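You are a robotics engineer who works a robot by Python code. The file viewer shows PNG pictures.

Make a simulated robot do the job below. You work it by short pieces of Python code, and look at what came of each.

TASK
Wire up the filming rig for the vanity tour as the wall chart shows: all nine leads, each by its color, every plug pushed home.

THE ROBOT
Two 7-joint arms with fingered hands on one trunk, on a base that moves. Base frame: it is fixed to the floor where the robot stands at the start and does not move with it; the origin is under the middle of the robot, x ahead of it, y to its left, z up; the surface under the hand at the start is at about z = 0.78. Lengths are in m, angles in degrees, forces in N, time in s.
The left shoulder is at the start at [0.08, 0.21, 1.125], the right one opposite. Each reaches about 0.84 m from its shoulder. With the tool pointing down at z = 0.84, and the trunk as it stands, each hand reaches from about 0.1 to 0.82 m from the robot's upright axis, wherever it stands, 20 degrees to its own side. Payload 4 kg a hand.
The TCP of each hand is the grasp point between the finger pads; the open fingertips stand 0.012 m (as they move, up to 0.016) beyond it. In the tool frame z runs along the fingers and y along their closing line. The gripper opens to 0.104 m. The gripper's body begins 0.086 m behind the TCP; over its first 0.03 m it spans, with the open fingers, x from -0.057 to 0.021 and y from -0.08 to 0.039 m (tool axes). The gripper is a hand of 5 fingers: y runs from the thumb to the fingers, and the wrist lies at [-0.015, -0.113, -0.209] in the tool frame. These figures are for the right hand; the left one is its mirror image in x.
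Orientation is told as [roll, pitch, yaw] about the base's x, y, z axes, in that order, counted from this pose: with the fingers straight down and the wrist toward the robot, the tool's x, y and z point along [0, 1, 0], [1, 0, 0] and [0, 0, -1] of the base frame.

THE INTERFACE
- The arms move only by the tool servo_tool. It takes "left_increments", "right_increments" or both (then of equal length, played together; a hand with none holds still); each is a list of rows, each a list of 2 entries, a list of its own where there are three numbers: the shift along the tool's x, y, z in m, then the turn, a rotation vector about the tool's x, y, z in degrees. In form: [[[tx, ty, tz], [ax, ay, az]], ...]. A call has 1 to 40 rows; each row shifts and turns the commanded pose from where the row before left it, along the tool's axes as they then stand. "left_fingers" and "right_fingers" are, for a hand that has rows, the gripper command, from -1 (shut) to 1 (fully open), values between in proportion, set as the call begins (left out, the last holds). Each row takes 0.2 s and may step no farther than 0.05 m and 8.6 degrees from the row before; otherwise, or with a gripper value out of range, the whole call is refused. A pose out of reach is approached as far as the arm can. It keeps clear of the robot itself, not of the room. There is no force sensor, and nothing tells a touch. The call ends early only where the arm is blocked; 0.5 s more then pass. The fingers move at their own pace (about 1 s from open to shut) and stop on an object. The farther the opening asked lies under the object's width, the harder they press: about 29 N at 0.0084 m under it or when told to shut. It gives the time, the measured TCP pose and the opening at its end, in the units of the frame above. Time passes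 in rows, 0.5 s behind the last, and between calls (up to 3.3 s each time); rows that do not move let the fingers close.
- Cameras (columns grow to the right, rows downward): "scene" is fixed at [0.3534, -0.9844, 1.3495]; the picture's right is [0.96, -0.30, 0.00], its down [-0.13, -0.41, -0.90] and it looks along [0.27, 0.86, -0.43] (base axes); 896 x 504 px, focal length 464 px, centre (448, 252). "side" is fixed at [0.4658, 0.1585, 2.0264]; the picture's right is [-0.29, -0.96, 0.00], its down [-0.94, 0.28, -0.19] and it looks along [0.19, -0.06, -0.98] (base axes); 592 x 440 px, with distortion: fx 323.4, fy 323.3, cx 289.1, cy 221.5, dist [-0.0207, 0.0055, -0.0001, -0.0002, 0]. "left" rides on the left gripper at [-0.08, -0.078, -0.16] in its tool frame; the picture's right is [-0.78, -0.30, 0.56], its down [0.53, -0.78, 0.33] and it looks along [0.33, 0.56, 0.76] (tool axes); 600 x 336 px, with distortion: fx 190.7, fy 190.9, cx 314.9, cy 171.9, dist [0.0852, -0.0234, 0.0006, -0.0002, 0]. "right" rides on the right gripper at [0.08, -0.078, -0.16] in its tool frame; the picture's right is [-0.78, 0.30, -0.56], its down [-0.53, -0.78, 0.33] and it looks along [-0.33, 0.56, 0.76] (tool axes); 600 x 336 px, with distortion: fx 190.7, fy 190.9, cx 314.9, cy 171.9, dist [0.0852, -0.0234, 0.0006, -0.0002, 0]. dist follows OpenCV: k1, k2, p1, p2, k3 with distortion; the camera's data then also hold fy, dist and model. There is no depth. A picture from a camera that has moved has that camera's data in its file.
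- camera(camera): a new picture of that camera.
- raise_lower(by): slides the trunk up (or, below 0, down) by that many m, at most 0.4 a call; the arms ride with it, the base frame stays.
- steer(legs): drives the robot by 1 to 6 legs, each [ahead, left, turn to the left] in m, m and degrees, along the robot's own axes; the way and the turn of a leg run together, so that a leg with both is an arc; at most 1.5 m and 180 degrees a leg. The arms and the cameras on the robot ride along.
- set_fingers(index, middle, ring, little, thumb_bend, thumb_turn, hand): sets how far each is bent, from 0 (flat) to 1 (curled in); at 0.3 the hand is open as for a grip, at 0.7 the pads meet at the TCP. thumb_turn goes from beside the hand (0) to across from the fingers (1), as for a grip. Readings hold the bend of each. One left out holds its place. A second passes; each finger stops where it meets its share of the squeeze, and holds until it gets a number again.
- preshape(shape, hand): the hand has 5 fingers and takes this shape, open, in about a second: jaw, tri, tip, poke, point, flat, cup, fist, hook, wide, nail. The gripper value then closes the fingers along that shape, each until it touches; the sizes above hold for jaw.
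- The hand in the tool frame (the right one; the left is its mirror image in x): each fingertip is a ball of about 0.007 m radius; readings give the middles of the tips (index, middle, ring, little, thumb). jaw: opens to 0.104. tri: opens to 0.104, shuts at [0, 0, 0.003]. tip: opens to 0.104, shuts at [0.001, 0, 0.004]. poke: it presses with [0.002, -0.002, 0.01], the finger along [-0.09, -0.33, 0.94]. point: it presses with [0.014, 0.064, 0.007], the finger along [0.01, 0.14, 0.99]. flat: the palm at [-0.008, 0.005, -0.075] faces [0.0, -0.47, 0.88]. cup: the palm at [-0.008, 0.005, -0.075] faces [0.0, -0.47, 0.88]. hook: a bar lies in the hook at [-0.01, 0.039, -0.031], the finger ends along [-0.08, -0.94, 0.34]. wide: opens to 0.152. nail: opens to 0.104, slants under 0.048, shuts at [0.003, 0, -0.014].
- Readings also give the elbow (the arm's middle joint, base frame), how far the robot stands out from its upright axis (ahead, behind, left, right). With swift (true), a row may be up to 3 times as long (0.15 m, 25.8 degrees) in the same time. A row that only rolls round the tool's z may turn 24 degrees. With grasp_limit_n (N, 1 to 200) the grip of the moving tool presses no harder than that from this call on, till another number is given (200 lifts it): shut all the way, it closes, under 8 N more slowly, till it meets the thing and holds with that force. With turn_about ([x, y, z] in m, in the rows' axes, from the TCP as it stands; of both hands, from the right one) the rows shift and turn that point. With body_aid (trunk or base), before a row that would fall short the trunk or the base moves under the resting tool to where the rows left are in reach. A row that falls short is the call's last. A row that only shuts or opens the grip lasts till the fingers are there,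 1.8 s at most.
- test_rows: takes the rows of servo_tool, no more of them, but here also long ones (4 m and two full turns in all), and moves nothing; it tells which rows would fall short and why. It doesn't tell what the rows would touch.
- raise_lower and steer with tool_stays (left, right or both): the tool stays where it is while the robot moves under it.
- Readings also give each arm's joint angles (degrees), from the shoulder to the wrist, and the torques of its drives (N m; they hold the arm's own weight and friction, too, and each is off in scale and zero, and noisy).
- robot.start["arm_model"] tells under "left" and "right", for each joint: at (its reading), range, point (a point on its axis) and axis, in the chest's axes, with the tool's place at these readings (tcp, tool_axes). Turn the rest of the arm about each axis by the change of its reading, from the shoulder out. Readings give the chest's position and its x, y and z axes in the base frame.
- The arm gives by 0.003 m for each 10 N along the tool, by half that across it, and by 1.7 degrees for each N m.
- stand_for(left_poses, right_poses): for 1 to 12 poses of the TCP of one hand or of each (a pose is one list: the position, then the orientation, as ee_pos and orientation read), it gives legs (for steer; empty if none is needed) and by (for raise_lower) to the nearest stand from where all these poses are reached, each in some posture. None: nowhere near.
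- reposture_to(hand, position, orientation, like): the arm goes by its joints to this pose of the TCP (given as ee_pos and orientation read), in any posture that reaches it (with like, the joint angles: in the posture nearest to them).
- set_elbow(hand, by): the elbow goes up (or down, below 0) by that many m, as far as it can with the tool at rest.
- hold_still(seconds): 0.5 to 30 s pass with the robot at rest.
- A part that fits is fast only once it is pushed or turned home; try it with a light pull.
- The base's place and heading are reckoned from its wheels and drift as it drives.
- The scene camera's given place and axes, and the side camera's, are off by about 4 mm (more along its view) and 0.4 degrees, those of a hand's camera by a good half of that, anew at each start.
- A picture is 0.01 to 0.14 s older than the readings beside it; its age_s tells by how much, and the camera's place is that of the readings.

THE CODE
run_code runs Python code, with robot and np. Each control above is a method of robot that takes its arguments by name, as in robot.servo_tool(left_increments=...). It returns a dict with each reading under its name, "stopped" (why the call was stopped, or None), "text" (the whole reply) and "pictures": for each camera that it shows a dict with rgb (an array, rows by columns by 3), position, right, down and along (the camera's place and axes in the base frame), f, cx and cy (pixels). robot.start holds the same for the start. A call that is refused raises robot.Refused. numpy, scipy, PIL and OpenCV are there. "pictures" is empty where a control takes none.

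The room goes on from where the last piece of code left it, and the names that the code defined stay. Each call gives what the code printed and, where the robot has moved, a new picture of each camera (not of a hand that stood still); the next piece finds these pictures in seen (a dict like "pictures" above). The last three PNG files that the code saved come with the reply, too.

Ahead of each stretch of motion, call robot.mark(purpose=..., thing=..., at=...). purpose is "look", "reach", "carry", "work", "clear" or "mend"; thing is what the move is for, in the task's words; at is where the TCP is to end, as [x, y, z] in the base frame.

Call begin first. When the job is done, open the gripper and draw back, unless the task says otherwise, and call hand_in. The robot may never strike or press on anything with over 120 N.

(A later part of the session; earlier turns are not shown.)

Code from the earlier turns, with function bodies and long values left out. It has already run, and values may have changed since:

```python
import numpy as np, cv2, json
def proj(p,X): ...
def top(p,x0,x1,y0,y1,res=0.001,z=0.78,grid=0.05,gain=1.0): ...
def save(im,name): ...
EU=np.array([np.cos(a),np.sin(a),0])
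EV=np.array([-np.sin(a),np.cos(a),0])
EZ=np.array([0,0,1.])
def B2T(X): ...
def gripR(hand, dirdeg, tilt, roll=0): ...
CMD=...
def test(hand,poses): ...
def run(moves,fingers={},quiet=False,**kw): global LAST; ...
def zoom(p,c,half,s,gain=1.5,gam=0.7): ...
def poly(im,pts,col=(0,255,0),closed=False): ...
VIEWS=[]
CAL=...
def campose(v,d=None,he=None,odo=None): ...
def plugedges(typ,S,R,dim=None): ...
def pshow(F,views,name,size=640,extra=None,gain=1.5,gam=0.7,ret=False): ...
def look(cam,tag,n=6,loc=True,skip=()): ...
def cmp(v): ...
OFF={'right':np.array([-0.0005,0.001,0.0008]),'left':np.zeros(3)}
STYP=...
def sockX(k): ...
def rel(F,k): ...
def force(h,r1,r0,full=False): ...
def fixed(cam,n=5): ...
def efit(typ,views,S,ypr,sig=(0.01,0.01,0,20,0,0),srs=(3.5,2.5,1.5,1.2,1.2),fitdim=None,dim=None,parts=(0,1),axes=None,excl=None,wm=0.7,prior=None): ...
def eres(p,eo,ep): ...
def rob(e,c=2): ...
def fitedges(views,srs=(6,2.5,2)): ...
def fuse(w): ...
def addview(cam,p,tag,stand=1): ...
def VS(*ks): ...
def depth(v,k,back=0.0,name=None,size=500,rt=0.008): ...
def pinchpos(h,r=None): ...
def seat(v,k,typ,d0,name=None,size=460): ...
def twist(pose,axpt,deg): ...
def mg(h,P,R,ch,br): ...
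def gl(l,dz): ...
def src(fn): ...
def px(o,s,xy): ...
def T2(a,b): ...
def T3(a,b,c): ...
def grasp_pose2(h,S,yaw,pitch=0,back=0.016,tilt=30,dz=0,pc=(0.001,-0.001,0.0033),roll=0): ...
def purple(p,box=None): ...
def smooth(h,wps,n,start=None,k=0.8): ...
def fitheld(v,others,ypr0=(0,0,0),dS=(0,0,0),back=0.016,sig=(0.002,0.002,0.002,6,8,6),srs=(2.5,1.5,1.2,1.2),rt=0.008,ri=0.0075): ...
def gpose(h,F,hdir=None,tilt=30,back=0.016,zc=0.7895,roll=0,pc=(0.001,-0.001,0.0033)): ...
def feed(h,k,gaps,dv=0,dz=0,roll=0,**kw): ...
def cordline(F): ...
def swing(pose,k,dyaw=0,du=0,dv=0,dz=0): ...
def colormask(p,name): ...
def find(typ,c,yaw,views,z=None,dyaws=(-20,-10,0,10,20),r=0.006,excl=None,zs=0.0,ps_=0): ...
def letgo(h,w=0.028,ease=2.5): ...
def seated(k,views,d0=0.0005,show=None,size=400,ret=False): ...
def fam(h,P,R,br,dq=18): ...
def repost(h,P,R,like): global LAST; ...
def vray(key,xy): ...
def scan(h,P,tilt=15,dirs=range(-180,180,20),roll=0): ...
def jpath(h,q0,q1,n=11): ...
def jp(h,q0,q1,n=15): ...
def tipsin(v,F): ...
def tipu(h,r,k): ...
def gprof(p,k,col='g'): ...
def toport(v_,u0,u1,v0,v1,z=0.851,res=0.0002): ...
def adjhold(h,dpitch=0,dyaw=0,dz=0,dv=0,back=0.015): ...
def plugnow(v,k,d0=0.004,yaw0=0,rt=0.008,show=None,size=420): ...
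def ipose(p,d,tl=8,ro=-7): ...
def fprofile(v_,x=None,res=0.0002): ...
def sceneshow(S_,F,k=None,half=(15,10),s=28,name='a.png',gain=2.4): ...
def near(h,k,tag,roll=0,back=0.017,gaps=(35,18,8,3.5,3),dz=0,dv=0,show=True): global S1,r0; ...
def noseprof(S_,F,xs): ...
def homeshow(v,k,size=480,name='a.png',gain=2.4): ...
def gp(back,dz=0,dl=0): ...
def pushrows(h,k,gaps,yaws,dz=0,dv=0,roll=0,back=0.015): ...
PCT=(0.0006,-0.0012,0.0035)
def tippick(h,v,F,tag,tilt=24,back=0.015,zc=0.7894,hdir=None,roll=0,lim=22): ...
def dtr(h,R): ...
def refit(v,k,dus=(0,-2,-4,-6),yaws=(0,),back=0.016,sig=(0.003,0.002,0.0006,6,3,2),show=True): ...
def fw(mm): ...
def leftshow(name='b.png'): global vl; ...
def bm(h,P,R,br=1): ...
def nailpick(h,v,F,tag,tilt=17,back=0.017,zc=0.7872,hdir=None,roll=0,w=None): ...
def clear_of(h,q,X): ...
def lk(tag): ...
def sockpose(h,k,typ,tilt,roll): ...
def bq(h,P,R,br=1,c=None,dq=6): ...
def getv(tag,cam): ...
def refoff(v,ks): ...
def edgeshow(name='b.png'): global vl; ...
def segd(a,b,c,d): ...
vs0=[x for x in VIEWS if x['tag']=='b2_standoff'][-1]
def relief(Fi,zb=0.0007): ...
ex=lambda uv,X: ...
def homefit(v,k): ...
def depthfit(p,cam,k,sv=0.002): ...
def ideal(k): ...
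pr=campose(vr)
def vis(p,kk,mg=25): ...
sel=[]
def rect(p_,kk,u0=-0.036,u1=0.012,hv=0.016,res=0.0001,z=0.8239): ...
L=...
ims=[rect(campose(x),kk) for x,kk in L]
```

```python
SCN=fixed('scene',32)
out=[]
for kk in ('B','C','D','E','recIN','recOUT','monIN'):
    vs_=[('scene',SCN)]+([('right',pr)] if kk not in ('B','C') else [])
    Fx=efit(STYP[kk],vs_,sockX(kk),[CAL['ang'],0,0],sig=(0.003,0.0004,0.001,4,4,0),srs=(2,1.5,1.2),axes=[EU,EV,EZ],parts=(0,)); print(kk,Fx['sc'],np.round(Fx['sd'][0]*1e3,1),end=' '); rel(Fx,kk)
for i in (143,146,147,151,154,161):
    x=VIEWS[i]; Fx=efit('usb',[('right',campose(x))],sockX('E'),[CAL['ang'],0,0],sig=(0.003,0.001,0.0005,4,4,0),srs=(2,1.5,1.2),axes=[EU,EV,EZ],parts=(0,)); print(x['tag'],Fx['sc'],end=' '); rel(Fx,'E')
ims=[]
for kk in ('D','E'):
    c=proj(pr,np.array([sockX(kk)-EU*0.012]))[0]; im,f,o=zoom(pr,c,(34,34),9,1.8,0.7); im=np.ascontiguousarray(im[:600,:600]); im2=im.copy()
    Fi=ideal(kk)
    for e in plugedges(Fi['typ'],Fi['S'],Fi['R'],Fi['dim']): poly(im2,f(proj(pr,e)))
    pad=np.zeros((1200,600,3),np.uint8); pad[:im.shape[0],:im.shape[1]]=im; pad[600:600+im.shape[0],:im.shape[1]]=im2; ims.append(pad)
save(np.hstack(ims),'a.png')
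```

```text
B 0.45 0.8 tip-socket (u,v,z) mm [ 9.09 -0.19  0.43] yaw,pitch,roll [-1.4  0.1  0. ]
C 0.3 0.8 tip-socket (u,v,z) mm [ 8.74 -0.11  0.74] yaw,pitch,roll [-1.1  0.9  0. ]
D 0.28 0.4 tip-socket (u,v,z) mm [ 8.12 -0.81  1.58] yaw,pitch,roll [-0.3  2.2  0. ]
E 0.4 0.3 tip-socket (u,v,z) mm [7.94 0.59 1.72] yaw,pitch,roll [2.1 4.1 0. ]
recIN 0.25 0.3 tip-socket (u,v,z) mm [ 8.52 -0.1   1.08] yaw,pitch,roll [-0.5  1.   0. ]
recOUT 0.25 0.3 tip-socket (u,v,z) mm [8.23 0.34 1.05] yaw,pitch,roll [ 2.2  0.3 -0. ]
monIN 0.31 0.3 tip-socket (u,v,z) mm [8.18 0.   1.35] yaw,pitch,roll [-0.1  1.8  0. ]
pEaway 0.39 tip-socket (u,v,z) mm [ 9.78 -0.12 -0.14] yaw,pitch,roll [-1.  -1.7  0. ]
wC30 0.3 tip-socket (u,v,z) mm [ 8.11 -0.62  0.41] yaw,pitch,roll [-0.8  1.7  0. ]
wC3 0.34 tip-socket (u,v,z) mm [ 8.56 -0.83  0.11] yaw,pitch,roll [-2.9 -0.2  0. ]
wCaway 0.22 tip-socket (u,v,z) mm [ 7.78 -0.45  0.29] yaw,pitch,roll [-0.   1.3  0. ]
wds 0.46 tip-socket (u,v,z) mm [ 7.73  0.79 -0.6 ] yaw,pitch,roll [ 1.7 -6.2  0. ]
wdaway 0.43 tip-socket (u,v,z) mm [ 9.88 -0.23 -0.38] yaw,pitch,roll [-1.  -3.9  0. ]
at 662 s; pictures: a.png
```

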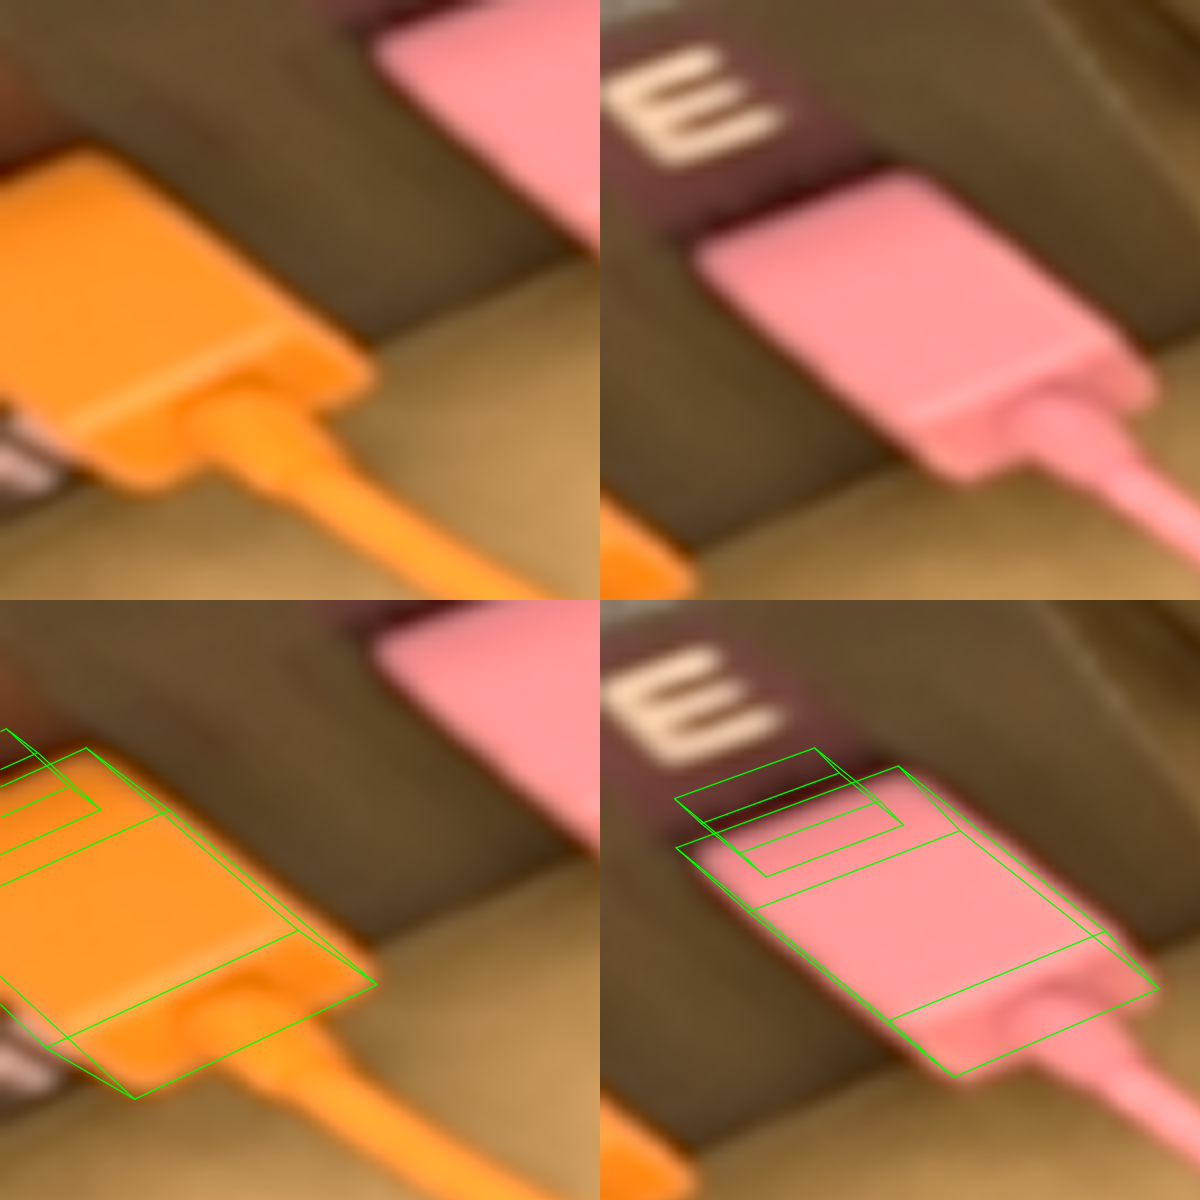

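```python
def prof(p_,kk,z=0.8239,hv=0.005,u0=-0.036,u1=0.012):
    us=np.arange(u0,u1,0.0001); vs_=np.linspace(-hv,hv,21); X=sockX(kk)[None,None]+us[:,None,None]*EU+vs_[None,:,None]*EV; X[...,2]=z
    uv=proj(p_,X.reshape(-1,3)).reshape(len(us),len(vs_),2).astype(np.float32)
    return us*1e3,cv2.remap(np.ascontiguousarray(p_['f32']),uv[...,0],uv[...,1],cv2.INTER_CUBIC).mean(1)
L=[(campose(vs0),'A','standoff'),(campose(VIEWS[192]),'A','rel'),(campose(VIEWS[146]),'B','wC30'),(campose(VIEWS[151]),'B','wCaway'),(campose(VIEWS[151]),'C','wCaway'),(campose(VIEWS[143]),'D','pEaway'),(campose(VIEWS[143]),'E','pEaway'),(campose(VIEWS[146]),'D','wC30'),(campose(VIEWS[146]),'E','wC30'),(campose(VIEWS[154]),'E','wds'),(campose(VIEWS[161]),'E','wdaway'),(pr,'D','park'),(pr,'E','park')]
W=1200; Hh_=90; canvas=np.full((Hh_*len(L),W,3),255,np.uint8)
for j,(p_,kk,t) in enumerate(L):
    us,I=prof(p_,kk); y=I[:,0]/I[(us>-20)&(us<-10),0].mean(); m=(us>-8)&(us<8)
    xs=((us[m]+8)/16*W).astype(int); ys=(Hh_*(j+1)-5-np.clip(y[m],0,1.1)*75).astype(int)
    cv2.polylines(canvas,[np.c_[xs,ys].reshape(-1,1,2)],False,(200,0,0),2); cv2.putText(canvas,kk+' '+t,(5,Hh_*j+70),0,0.6,(0,0,0),1)
    for uu in range(-8,9): cv2.line(canvas,(int((uu+8)/16*W),Hh_*j),(int((uu+8)/16*W),Hh_*(j+1)),(0,0,255) if uu==0 else (210,210,210),1)
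save(canvas,'a.png')
save(np.hstack([rect(pr,kk) for kk in ('D','E')]+[rect(pr,kk,z=0.8238) for kk in ('recIN','recOUT')]),'b.png')
```

```text
at 662 s; pictures: a.png, b.png
```

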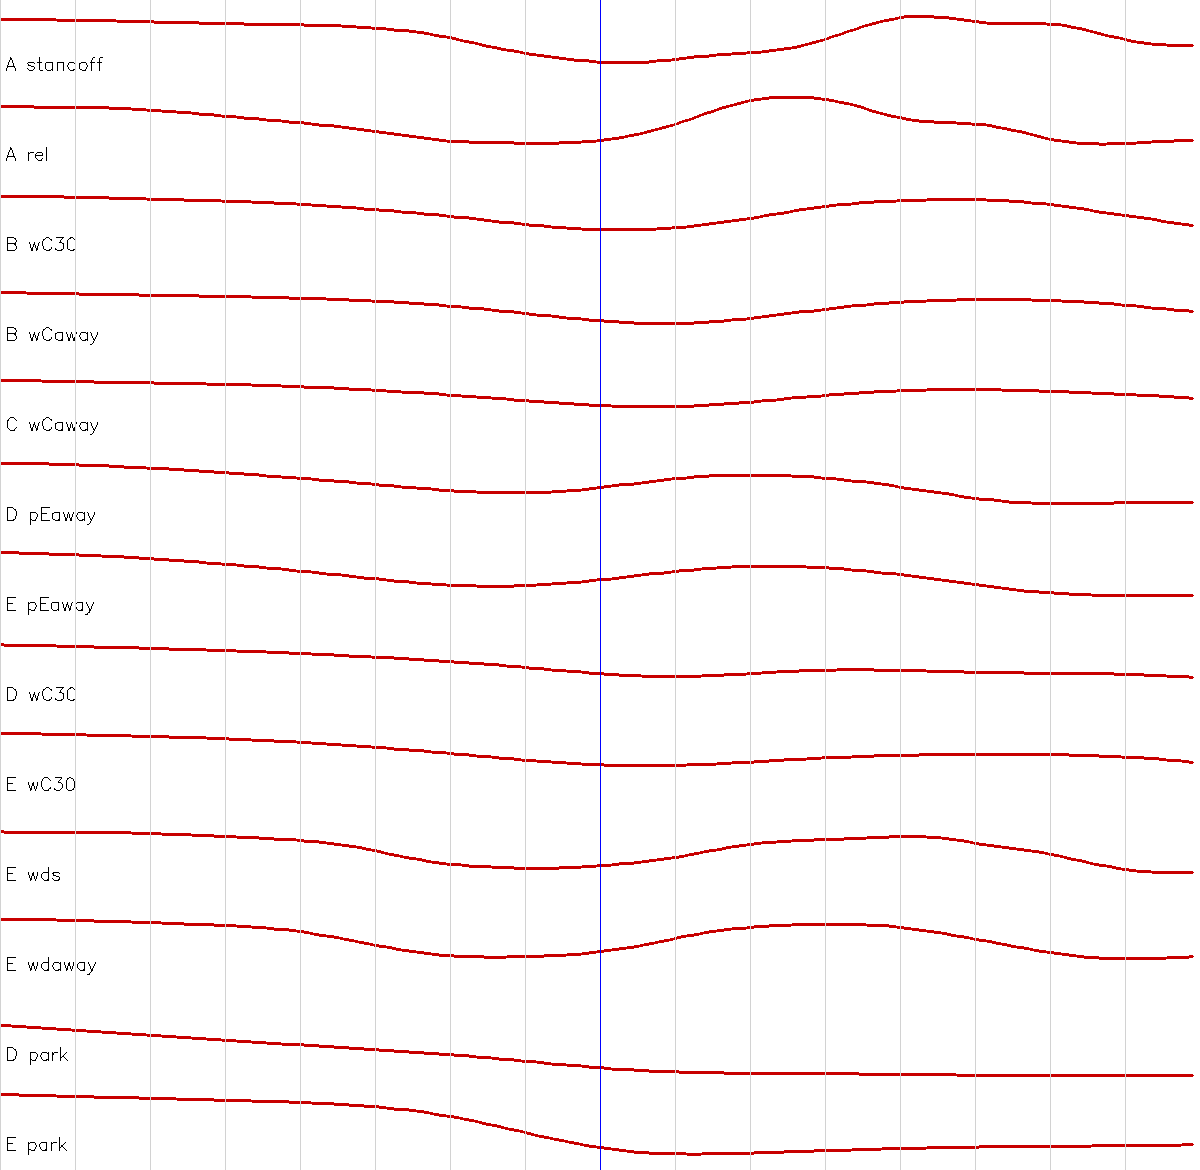

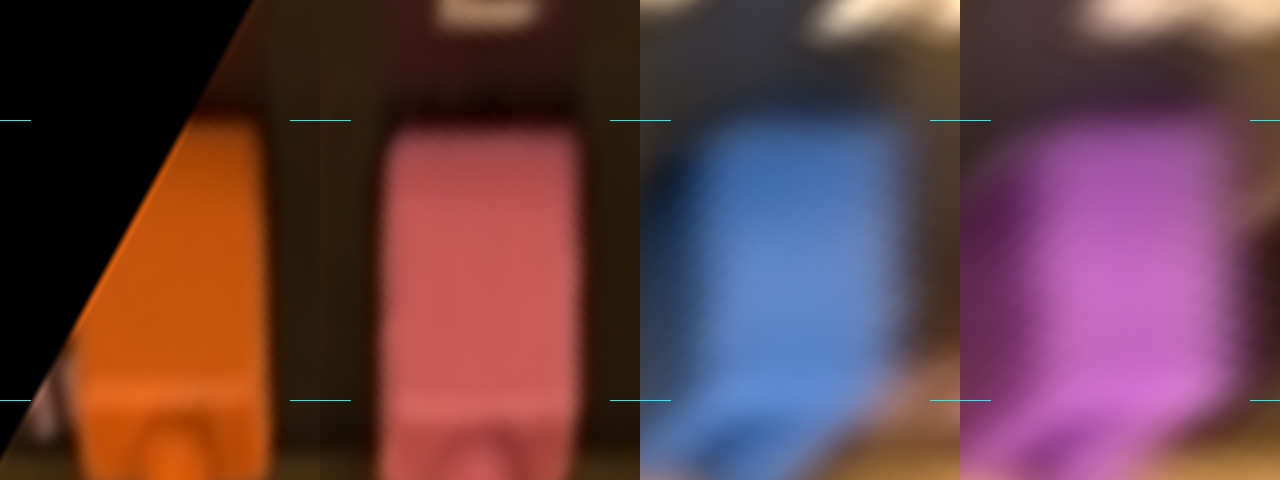

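```python
h='right'; k='E'
FE=ideal('E'); FE['ypr']=np.array([CAL['ang'],0,0])
OFF['right']=np.array([-0.0008,0.0,-0.0003])
Ph,Rh=gpose('right',FE,tilt=22,back=0.016,zc=0.8183+0.0025+0.034,pc=PCT); Ph=Ph-EU*0.012
print(Ph,bq('right',Ph,Rh),bq('right',*gpose('right',FE,tilt=22,back=0.010,zc=0.8208,pc=PCT)))
PL1=(np.array([0.712,0.19,0.915]),gripR('left',5,20))
psR=smooth('right',[(np.array([0.70,-0.245,0.89]),gripR('right',10,18)),(Ph,Rh)],10)
psL=smooth('left',[(np.array([0.72,0.08,0.895]),gripR('left',7,22)),PL1],9)
print(test('right',psR)[:40],test('left',psL)[:40],len(psR),len(psL))
```

```text
[ 0.7979 -0.2025  0.8581] 27 [5, 87, -120, 70, -117, 87, -14] 27 [5, 78, -114, 61, -126, 87, -18]
right hand would fall short: row 6, 7, 8 every row is in reach
left fingertips at 10 9
at 662 s; pictures: scene, side
```

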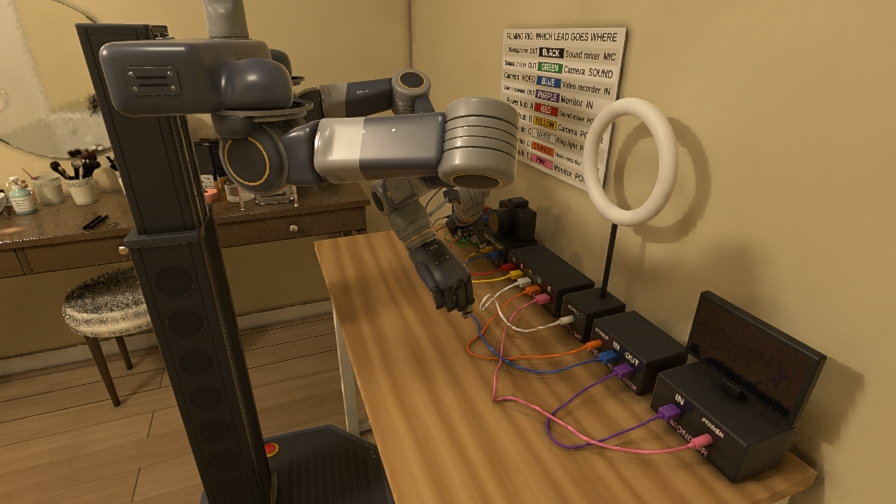

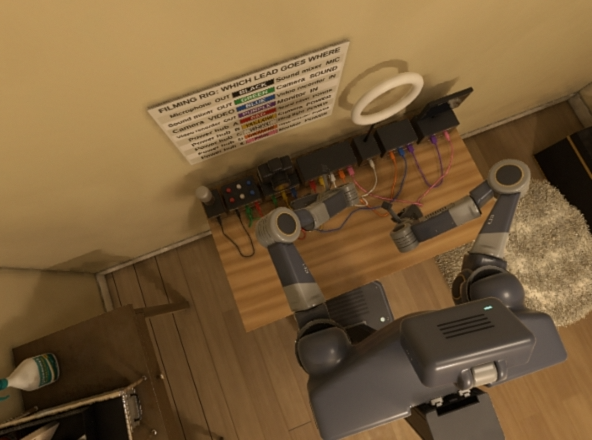

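```python
robot.mark(purpose='clear',thing='blue plug in camera VIDEO',at=[float(x) for x in PL1[0]])
r=run({'left':psL},{'left':fw(50)})
vl=look('left','final_mix',n=24); cmp(vl); pl=campose(vl)
for kk in ('mic','mixMIC','mixOUT','mixPOW','camSND','camPOW'):
    if vis(pl,kk,15): depthfit(pl,'left',kk,0.001)
save(np.hstack([rect(pl,kk,z=0.8183) for kk in ('mic','mixMIC','mixOUT','mixPOW','camSND')]),'a.png')
print(test('right',psR)[:200])
```

```text
left t 665.1 stop None pos [0.712  0.1895 0.9133] err mm [-0.  -0.5 -1.7] rot err [-0.01  0.1   0.2 ] w 0.0492
   q [30.3, 105.5, -126.2, 101.0, -108.1, 84.1, -4.7] elbow [0.5399, 0.2845, 1.2904] chest [0.224, -0.0818, 1.2001] tips [-0.0005, 0.0317, 0.0033] [0.0001, -0.0333, 0.003]
Traceback (most recent call last):
  File "code20", line 19, in localize
    measure(v,sr if it==0 else 0.003,0.8)
    ~~~~~~~^^^^^^^^^^^^^^^^^^^^^^^^^^^^^^
  File "code17", line 6, in measure
    if vis(v,p,k)>qmin:
       ~~~^^^^^^^
  File "code365", line 2, in vis
    X=np.array([sockX(kk),sockX(kk)-EU*0.03]);
                ~~~~~^^^^
  File "code24", line 20, in sockX
    def sockX(k): return T2B(CAL['uf'],*SC[k])
                                        ~~^^^
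TypeError: unhashable type: 'dict'
at 665 s; pictures: scene, left, side
```

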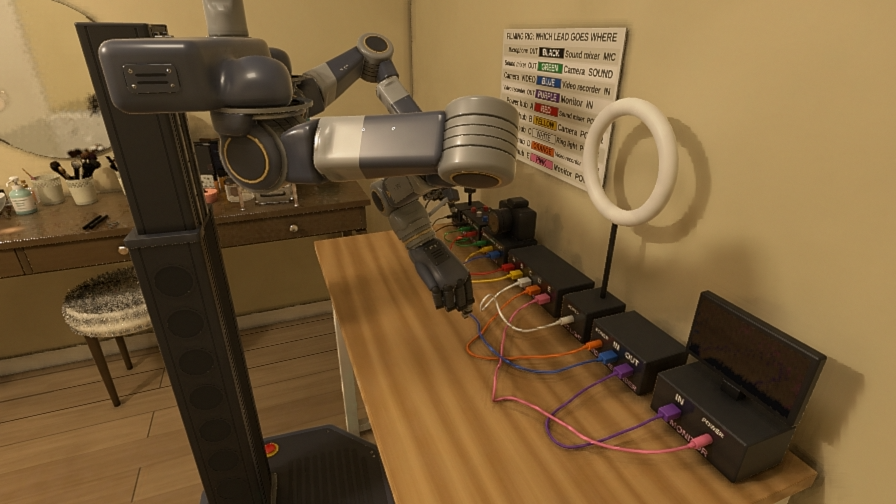

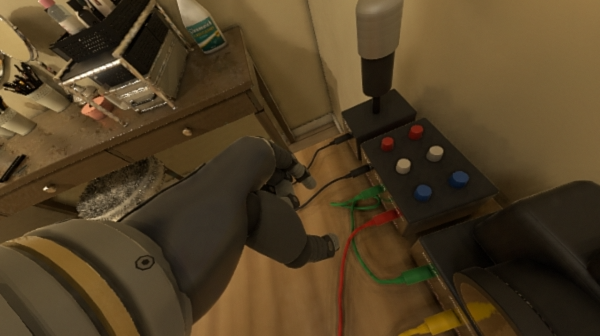

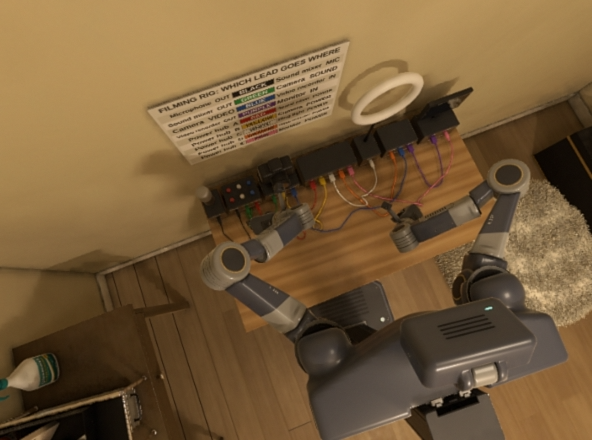

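```python
inpic=vis
import linecache
rectplug=rect
Ls=linecache.getlines('code16'); 
import ast
tree=ast.parse(''.join(Ls))
for node in tree.body:
    if isinstance(node,ast.FunctionDef) and node.name in ('rect','vis'): exec(compile(ast.Module([node],[]),'code16','exec'),globals())
vl=look('left','final_mix',n=24); cmp(vl); pl=campose(vl)
for kk in ('mic','mixMIC','mixOUT','mixPOW','camSND','camPOW'):
    if inpic(pl,kk,8): depthfit(pl,'left',kk,0.001)
save(np.hstack([pshow(ideal(kk),[('left',pl)],None,260,gain=2.4,ret=True) for kk in ('mic','mixMIC','mixOUT','mixPOW','camSND')]),'a.png')
print(test('right',psR)[:200])
```

```text
no labels
vision-cmd [ 0.  -0.  -2.6] [0.   0.16 0.21] read-cmd [-0.  -0.5 -1.7] cam-cmd [ 0.8 -0.2 -2.5] fk-cmd [-2.3 -0.9 -0.9]
mic     left  gap 0.2 +- 1.2  v 0.6 yaw -0.7 sc 0.09
mixMIC  left  gap -0.2 +- 1.1  v 0.4 yaw 0.6 sc 0.12
mixOUT  left  gap 0.3 +- 1.7  v 0.6 yaw 0.8 sc 0.26
mixPOW  left  gap 0.5 +- 1.2  v -0.2 yaw 0.0 sc 0.40
camSND  left  gap -0.0 +- 0.9  v -0.4 yaw -3.0 sc 0.37
camPOW  left  gap 0.5 +- 0.4  v 0.2 yaw 1.9 sc 0.55
every row is in reach
right fingertips at the last pose, as now bent (base frame): [[0.8, -0.222, 0.853], [0.772, -0.201, 0.898], [0.753, -0.199, 0.9], [0.74, -0.198, 0.901], [0.797, -0.181, 0.854]]
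at 665 s; pictures: scene, side, a.png
```

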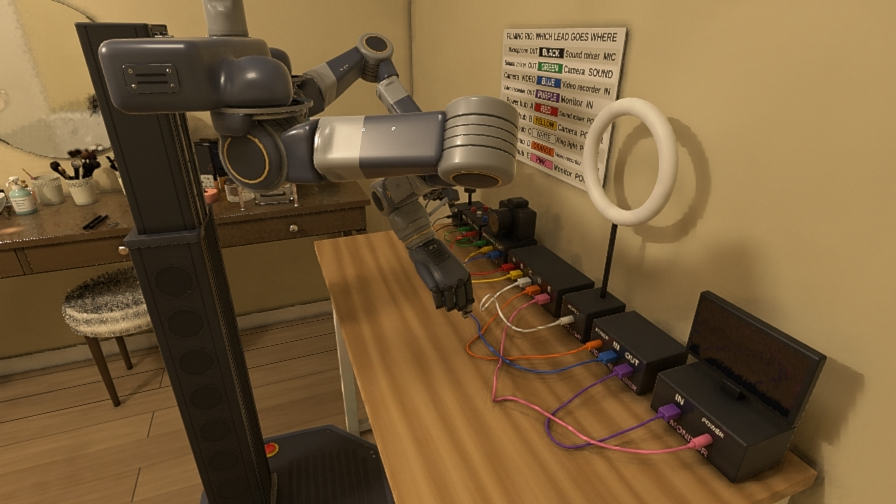

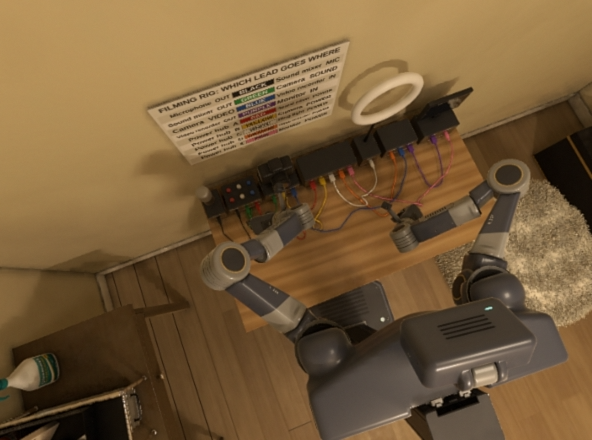

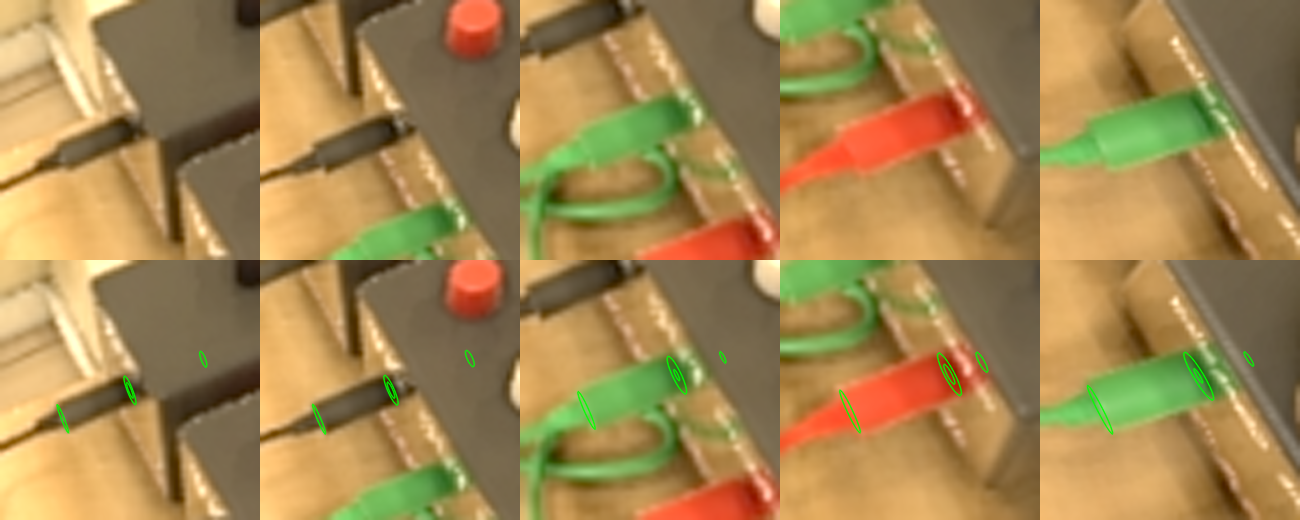

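```python
robot.mark(purpose='reach',thing='pink plug in hub E',at=[float(x) for x in np.round(Ph,3)])
r=run({'right':psR})
v=look('right','E_hover',n=32); cmp(v); p=campose(v)
for kk in ('B','C','D','E','ring'):
    if inpic(p,kk,8): depthfit(p,'right',kk,0.001)
save(top(p,0.775,0.845,-0.23,-0.05,0.00015,z=0.8239,gain=1.7),'a.png')
save(np.hstack([rectplug(p,kk) for kk in ('B','C','D','E')]),'b.png')
```

```text
right t 667.5 stop None pos [ 0.7979 -0.2014  0.8566] err mm [-0.   1.1 -1.5] rot err [-0.23  0.38  0.15] w 0.0243
   q [7.0, 84.7, -116.0, 70.9, -120.5, 90.4, -14.8] elbow [0.5948, -0.3476, 1.1795] chest [0.2259, -0.0819, 1.1983] tips [-0.0003, 0.0199, 0.005] [-0.0001, -0.0211, 0.0027]
no labels
vision-cmd [ 0.4  0.7 -2.2] [-0.23  0.38  0.14] read-cmd [-0.   1.1 -1.5] cam-cmd [ 0.4  0.7 -2.2] fk-cmd [-1.  -1.1 -1.7]
C       right gap 0.4 +- 0.2  v -0.1 yaw -0.9 sc 0.55
D       right gap 0.5 +- 0.3  v 0.6 yaw 0.8 sc 0.30
E       right gap -0.4 +- 0.5  v 0.7 yaw -1.3 sc 0.41
ring    right gap 0.0 +- 1.0  v -0.0 yaw -0.3 sc 0.43
at 668 s; pictures: scene, right, side, a.png, b.png
```

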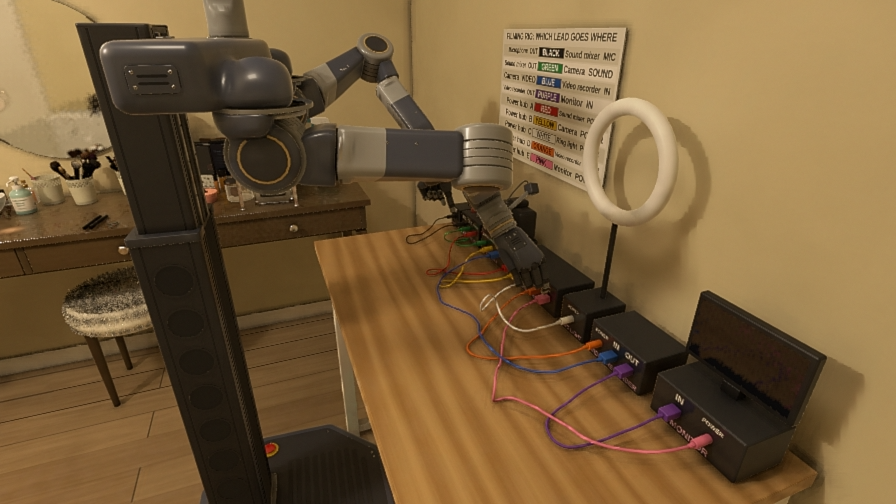

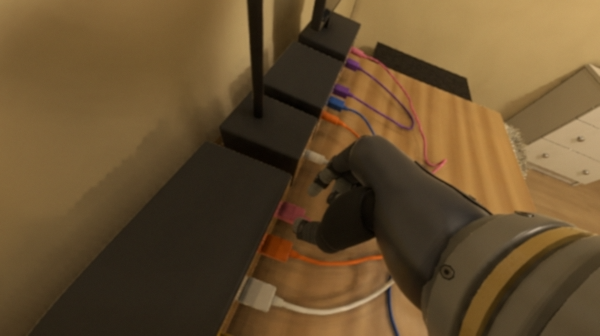

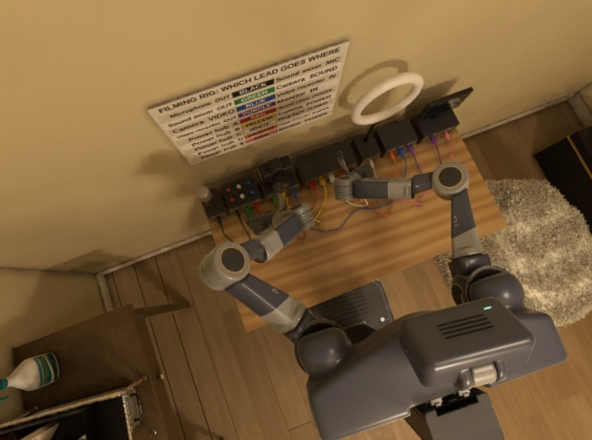

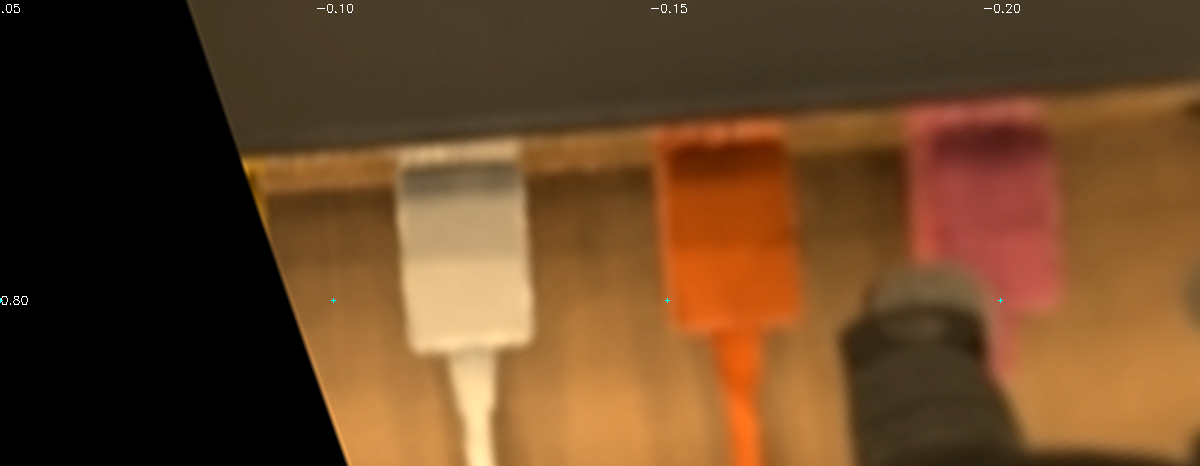

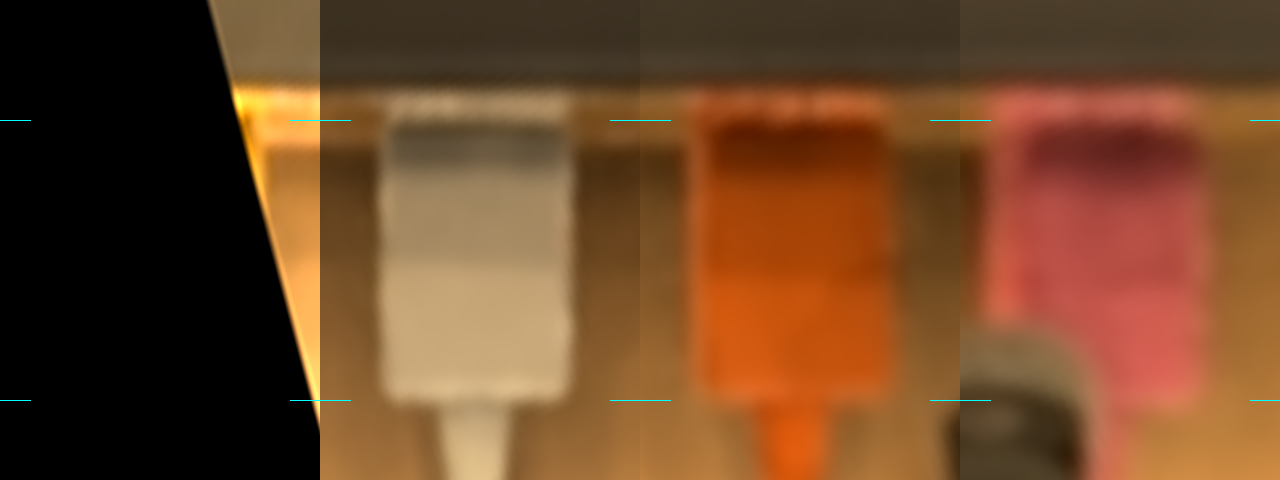

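```python
def rearedge(p_,kk,v0,v1,z=0.8239):
    us=np.arange(-0.036,-0.020,0.0001); vs_=np.linspace(v0,v1,11)*1e-3; X=sockX(kk)[None,None]+us[:,None,None]*EU+vs_[None,:,None]*EV; X[...,2]=z
    uv=proj(p_,X.reshape(-1,3)).reshape(len(us),len(vs_),2).astype(np.float32)
    I=cv2.remap(np.ascontiguousarray(p_['f32']),uv[...,0],uv[...,1],cv2.INTER_CUBIC).mean(1)
    a=I[(us>-0.0345)&(us<-0.0325)].mean(0); b=I[(us>-0.0255)&(us<-0.0235)].mean(0); t=(I-a)@(b-a)/((b-a)@(b-a))
    j=np.nonzero((t[:-1]<0.5)&(t[1:]>=0.5))[0]; return np.round(us[j]*1e3,2)
for kk in ('C','D','E'): print(kk,rearedge(p,kk,-7.3,-5.3),rearedge(p,kk,5.3,7.3) if kk!='E' else '')
for i in (143,146,147,151):
    p_=campose(VIEWS[i]); print(VIEWS[i]['tag'],[(kk,rearedge(p_,kk,-7.3,-5.3).tolist()) for kk in ('B','D','E') if inpic(p_,kk,8)])
```

```text
C [-28.] [-28.2]
D [-27.8] [-28.3]
E [-28.4] 
pEaway [('B', [-29.8]), ('D', [-29.7]), ('E', [-29.5])]
wC30 [('B', [-28.2]), ('D', [-28.3]), ('E', [-29.3])]
wC3 [('B', [-27.2]), ('D', [-30.5]), ('E', [-28.3])]
wCaway [('B', [-28.9]), ('D', [-29.2]), ('E', [-29.5])]
at 668 s; pictures: none, as the robot has not moved
```

```python
OFF['right']=np.array([0.0003,0.0004,-0.0016])
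Pg,Rg=gpose('right',FE,tilt=22,back=0.0165,zc=0.8183+0.0018,pc=PCT); print(Pg-CMD[h][0])
robot.mark(purpose='reach',thing='pink plug in hub E',at=[float(x) for x in np.round(Pg,3)])
r0=run({h:smooth(h,[(Pg+EZ*0.016-EU*0.003,Rg),(Pg,Rg)],4)})
v=look('right','E_at',n=16,loc=False); v['d']=np.zeros(6); cmp(v); tipsin(v,FE); homeshow(v,'E',name='a.png')
```

```text
[ 0.0104  0.0005 -0.0334]
right t 668.6 stop None pos [ 0.8083 -0.2016  0.8232] err mm [ 0.   0.4 -1.5] rot err [-0.22  0.28  0.15] w 0.0243
   q [4.7, 80.7, -117.8, 64.6, -122.1, 86.5, -15.4] elbow [0.5937, -0.3343, 1.1602] chest [0.2259, -0.0818, 1.1983] tips [-0.0003, 0.0199, 0.005] [0.0, -0.0194, 0.0033]
vision-cmd [-0.1  0.4 -2. ] [-0.22  0.33  0.2 ] read-cmd [ 0.   0.4 -1.5] cam-cmd [-0.1  0.4 -2. ] fk-cmd [-1.3  0.1 -1.3]
tips in plug frame [[-17.2, -21.1, -0.3], [-17.7, 18.2, 1.3]]
tips in plug frame [[-17.2, -21.1, -0.3], [-17.7, 18.2, 1.3]]
at 669 s; pictures: scene, right, side, a.png
```

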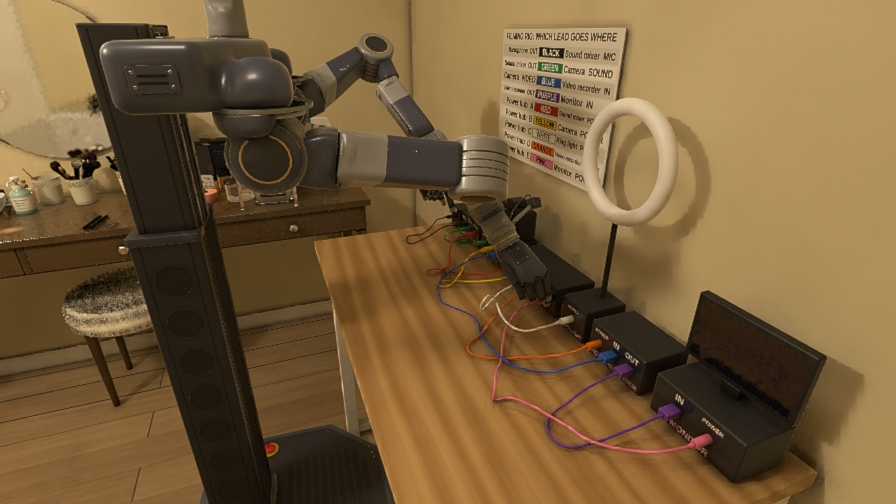

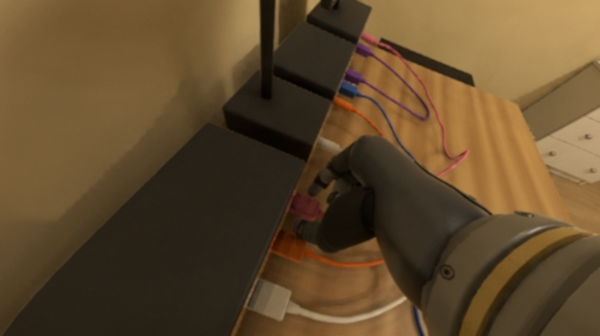

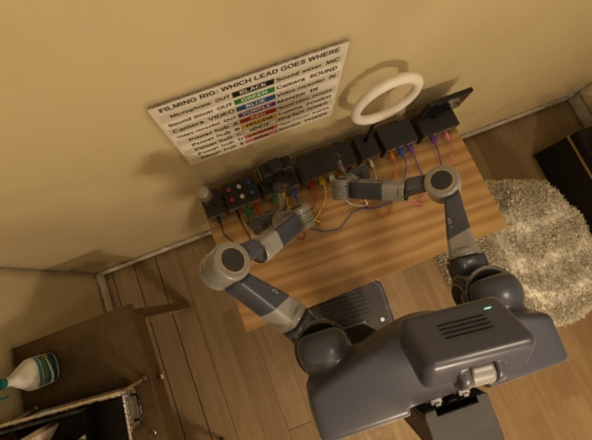

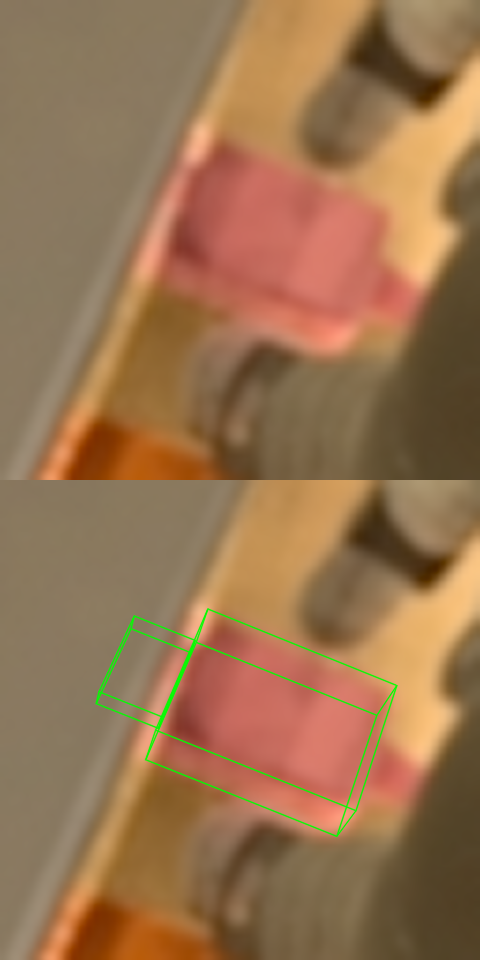

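```python
robot.mark(purpose='work',thing='pink plug in hub E',at=[float(x) for x in np.round(Pg+EU*0.002,3)])
run({h:[(Pg,Rg)]*2},{h:-1},grasp_limit_n=22)
rows=[swing((Pg,Rg),k,y,du,dv,dz) for du,dv,dz,y in [(2.5,0.2,0.3,-1.2),(5.5,0.5,0.6,-2.6),(8,0.7,0.9,-3.8),(10,0.8,1.1,-4.8)]]
r=run({h:rows}); force(h,r,r0)
v=look('right','E_press',n=24,loc=False); v['d']=np.zeros(6); cmp(v); p=campose(v)
Fx=homefit(v,'E'); depthfit(p,'right','C',0.001); depthfit(p,'right','D',0.001); homeshow(v,'E',name='a.png')
for kk in ('C','D','E'): print(kk,rearedge(p,kk,-7.3,-5.3))
```

```text
right t 670.1 stop None pos [ 0.8079 -0.2018  0.8231] err mm [-0.4  0.2 -1.6] rot err [-0.13  0.39  0.15] w 0.0147
   q [4.7, 80.7, -117.8, 64.7, -122.1, 86.6, -15.4] elbow [0.5937, -0.3343, 1.1602] chest [0.2259, -0.082, 1.1983] tips [0.0036, 0.0138, 0.0027] [-0.0008, -0.0151, 0.0033]
right t 671.6 stop None pos [ 0.8108 -0.1994  0.8229] err mm [-7.2 -0.5 -2.9] rot err [-0.29  0.6  -0.15] w 0.0147
   q [1.7, 79.7, -116.2, 58.6, -119.5, 88.9, -15.1] elbow [0.5955, -0.3186, 1.1546] chest [0.2231, -0.0817, 1.1995] tips [0.0008, 0.0149, 0.0045] [-0.0023, -0.0127, 0.0015]
hand pushes (u,v,z) N [12.5  1.4 -1.5] resid [-0.13  0.85 -0.27 -0.11 -0.02 -0.   -0.15]
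vision-cmd [-7.4 -0.5 -3.1] [-0.31  0.68 -0.25] read-cmd [-7.2 -0.5 -2.9] cam-cmd [-7.4 -0.5 -3.1] fk-cmd [-8.9 -0.6 -0.2]
E 0.11 tip-socket (u,v,z) mm [ 9.68  0.67 -0.01] yaw,pitch,roll [ 0.5 -0.   0. ]
C       right gap 0.3 +- 0.2  v 0.7 yaw 1.3 sc 0.58
D       right gap -0.7 +- 0.4  v 0.7 yaw 0.4 sc 0.34
tips in plug frame [[-15.1, -14.2, 0.6], [-16.6, 13.6, 2.1]]
C [-27.7]
D [-32.1]
E [-27.1]
at 672 s; pictures: scene, right, side, a.png
```

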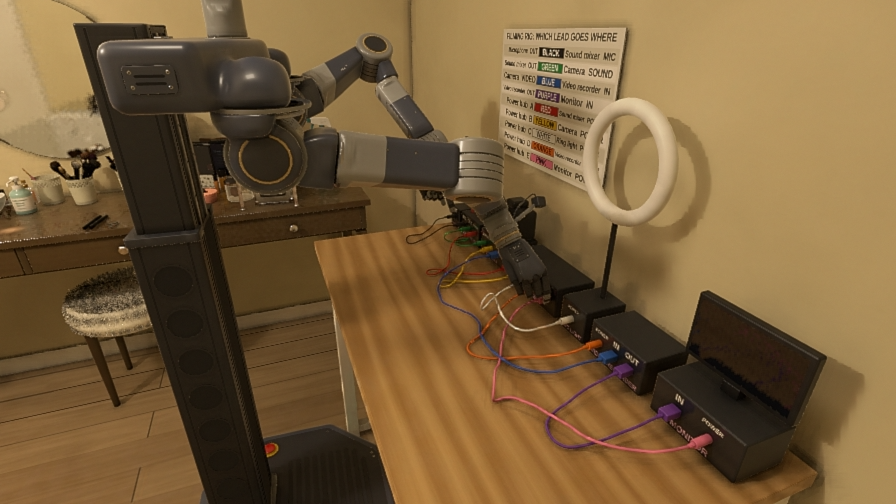

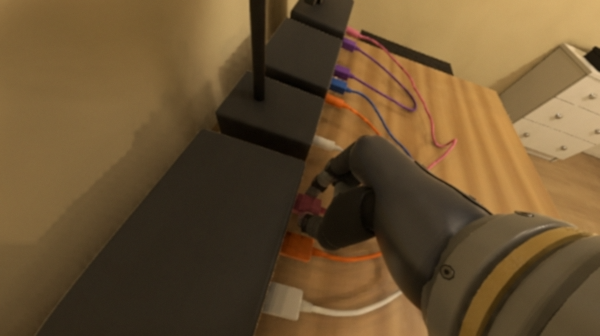

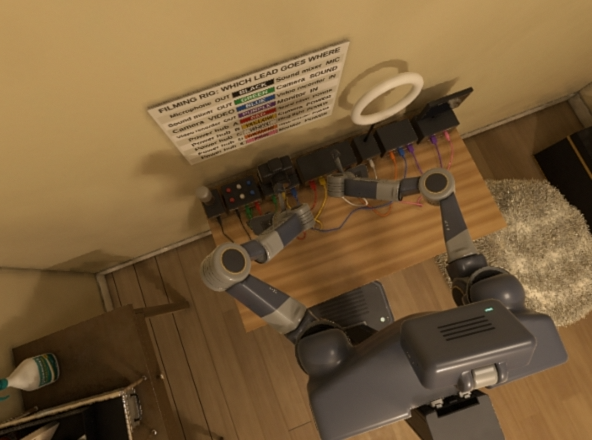

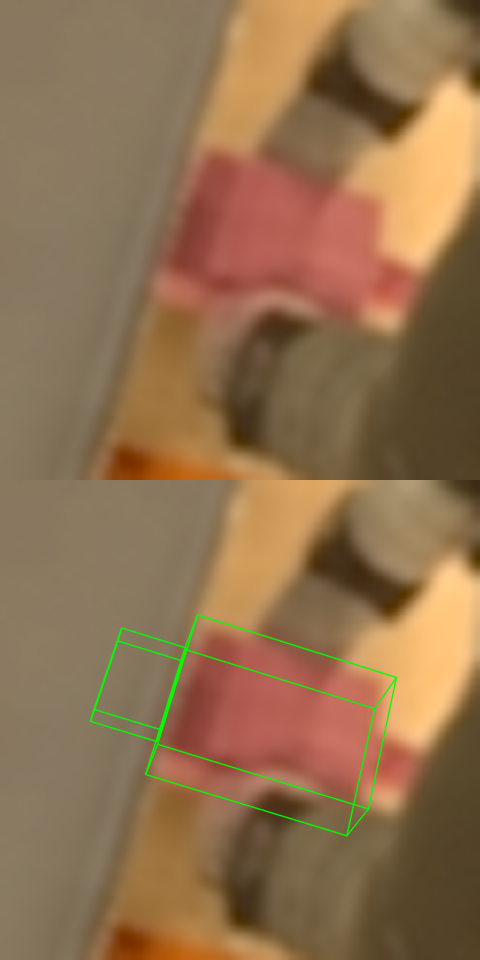

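```python
RESTR=(np.array([0.60,-0.31,0.95]),gripR('right',12,12)); RESTL=(np.array([0.60,0.20,0.95]),gripR('left',-5,12))
rows=[swing((Pg,Rg),k,y,du,dv,dz) for du,dv,dz,y in [(6,0.4,0.8,-3.5),(2.2,0,0.4,-2)]]
run({h:rows},quiet=True); Pn,Rn=rows[-1]
robot.mark(purpose='clear',thing='pink plug in hub E',at=[float(x) for x in RESTR[0]])
run({h:[(Pn,Rn)]*2},{h:fw(24.5)},quiet=True)
r=run({h:smooth(h,[(Pn+EZ*0.023-EU*0.005,Rn),(Pn+EZ*0.045-EU*0.035,Rn)],4)})
v=look('right','E_away',n=32); cmp(v); p=campose(v)
for kk in ('C','D','E'): print(kk,rearedge(p,kk,-7.3,-5.3),rearedge(p,kk,5.3,7.3))
for kk in ('B','C','D','E','ring','recPOW','recIN','recOUT','monIN','monPOW'):
    if inpic(p,kk,8): depthfit(p,'right',kk,0.001)
save(top(p,0.775,0.865,-0.32,-0.07,0.0002,z=0.8239,gain=1.7),'a.png')
psR=smooth('right',[(np.array([0.71,-0.235,0.92]),gripR('right',6,18)),RESTR],10); psL=smooth('left',[RESTL],10)
print(test('right',psR)[:60],test('left',psL)[:60],bq('right',*RESTR),bq('left',*RESTL))
```

```text
right t 675.1 stop None pos [ 0.7754 -0.2044  0.87  ] err mm [-0.1 -0.6 -0.1] rot err [-0.1   0.1  -0.45] w 0.025
   q [8.5, 84.9, -114.1, 76.2, -120.5, 95.1, -10.4] elbow [0.5928, -0.355, 1.1837] chest [0.2261, -0.0817, 1.2029] tips [-0.0001, 0.0187, 0.0043] [0.0002, -0.0203, 0.0033]
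no labels
vision-cmd [ 0.3  0.4 -0.4] [-0.19  0.08 -0.39] read-cmd [-0.1 -0.6 -0.1] cam-cmd [ 0.3  0.4 -0.4] fk-cmd [-1.3 -1.   0.8]
C [-27.8] [-27.9]
D [-27.6] [-28.2]
E [-27.5] [-27.8]
C       right gap -0.5 +- 0.2  v 0.4 yaw 0.5 sc 0.54
D       right gap -0.2 +- 0.3  v 0.3 yaw 0.9 sc 0.31
E       right gap -0.2 +- 0.3  v 0.5 yaw 1.0 sc 0.26
ring    right gap -0.5 +- 1.1  v -0.2 yaw -0.8 sc 0.35
recPOW  right gap 0.1 +- 1.4  v -0.2 yaw -1.3 sc 0.21
recIN   right gap -0.9 +- 0.5  v 0.2 yaw -1.6 sc 0.13
recOUT  right gap -0.4 +- 0.5  v -0.4 yaw 0.8 sc 0.10
monIN   right gap -0.7 +- 0.7  v 0.2 yaw -2.0 sc 0.12
monPOW  right gap 0.1 +- 1.9  v 0.4 yaw -2.6 sc 0.37
every row is in reach
right fingertips at the last pose, as  every row is in reach
left fingertips at the last pose, as n 16 [36, 107, -114, 126, -108, 95, -8] 16 [47, 107, -114, 126, -111, 93, -12]
at 675 s; pictures: scene, right, side, a.png
```

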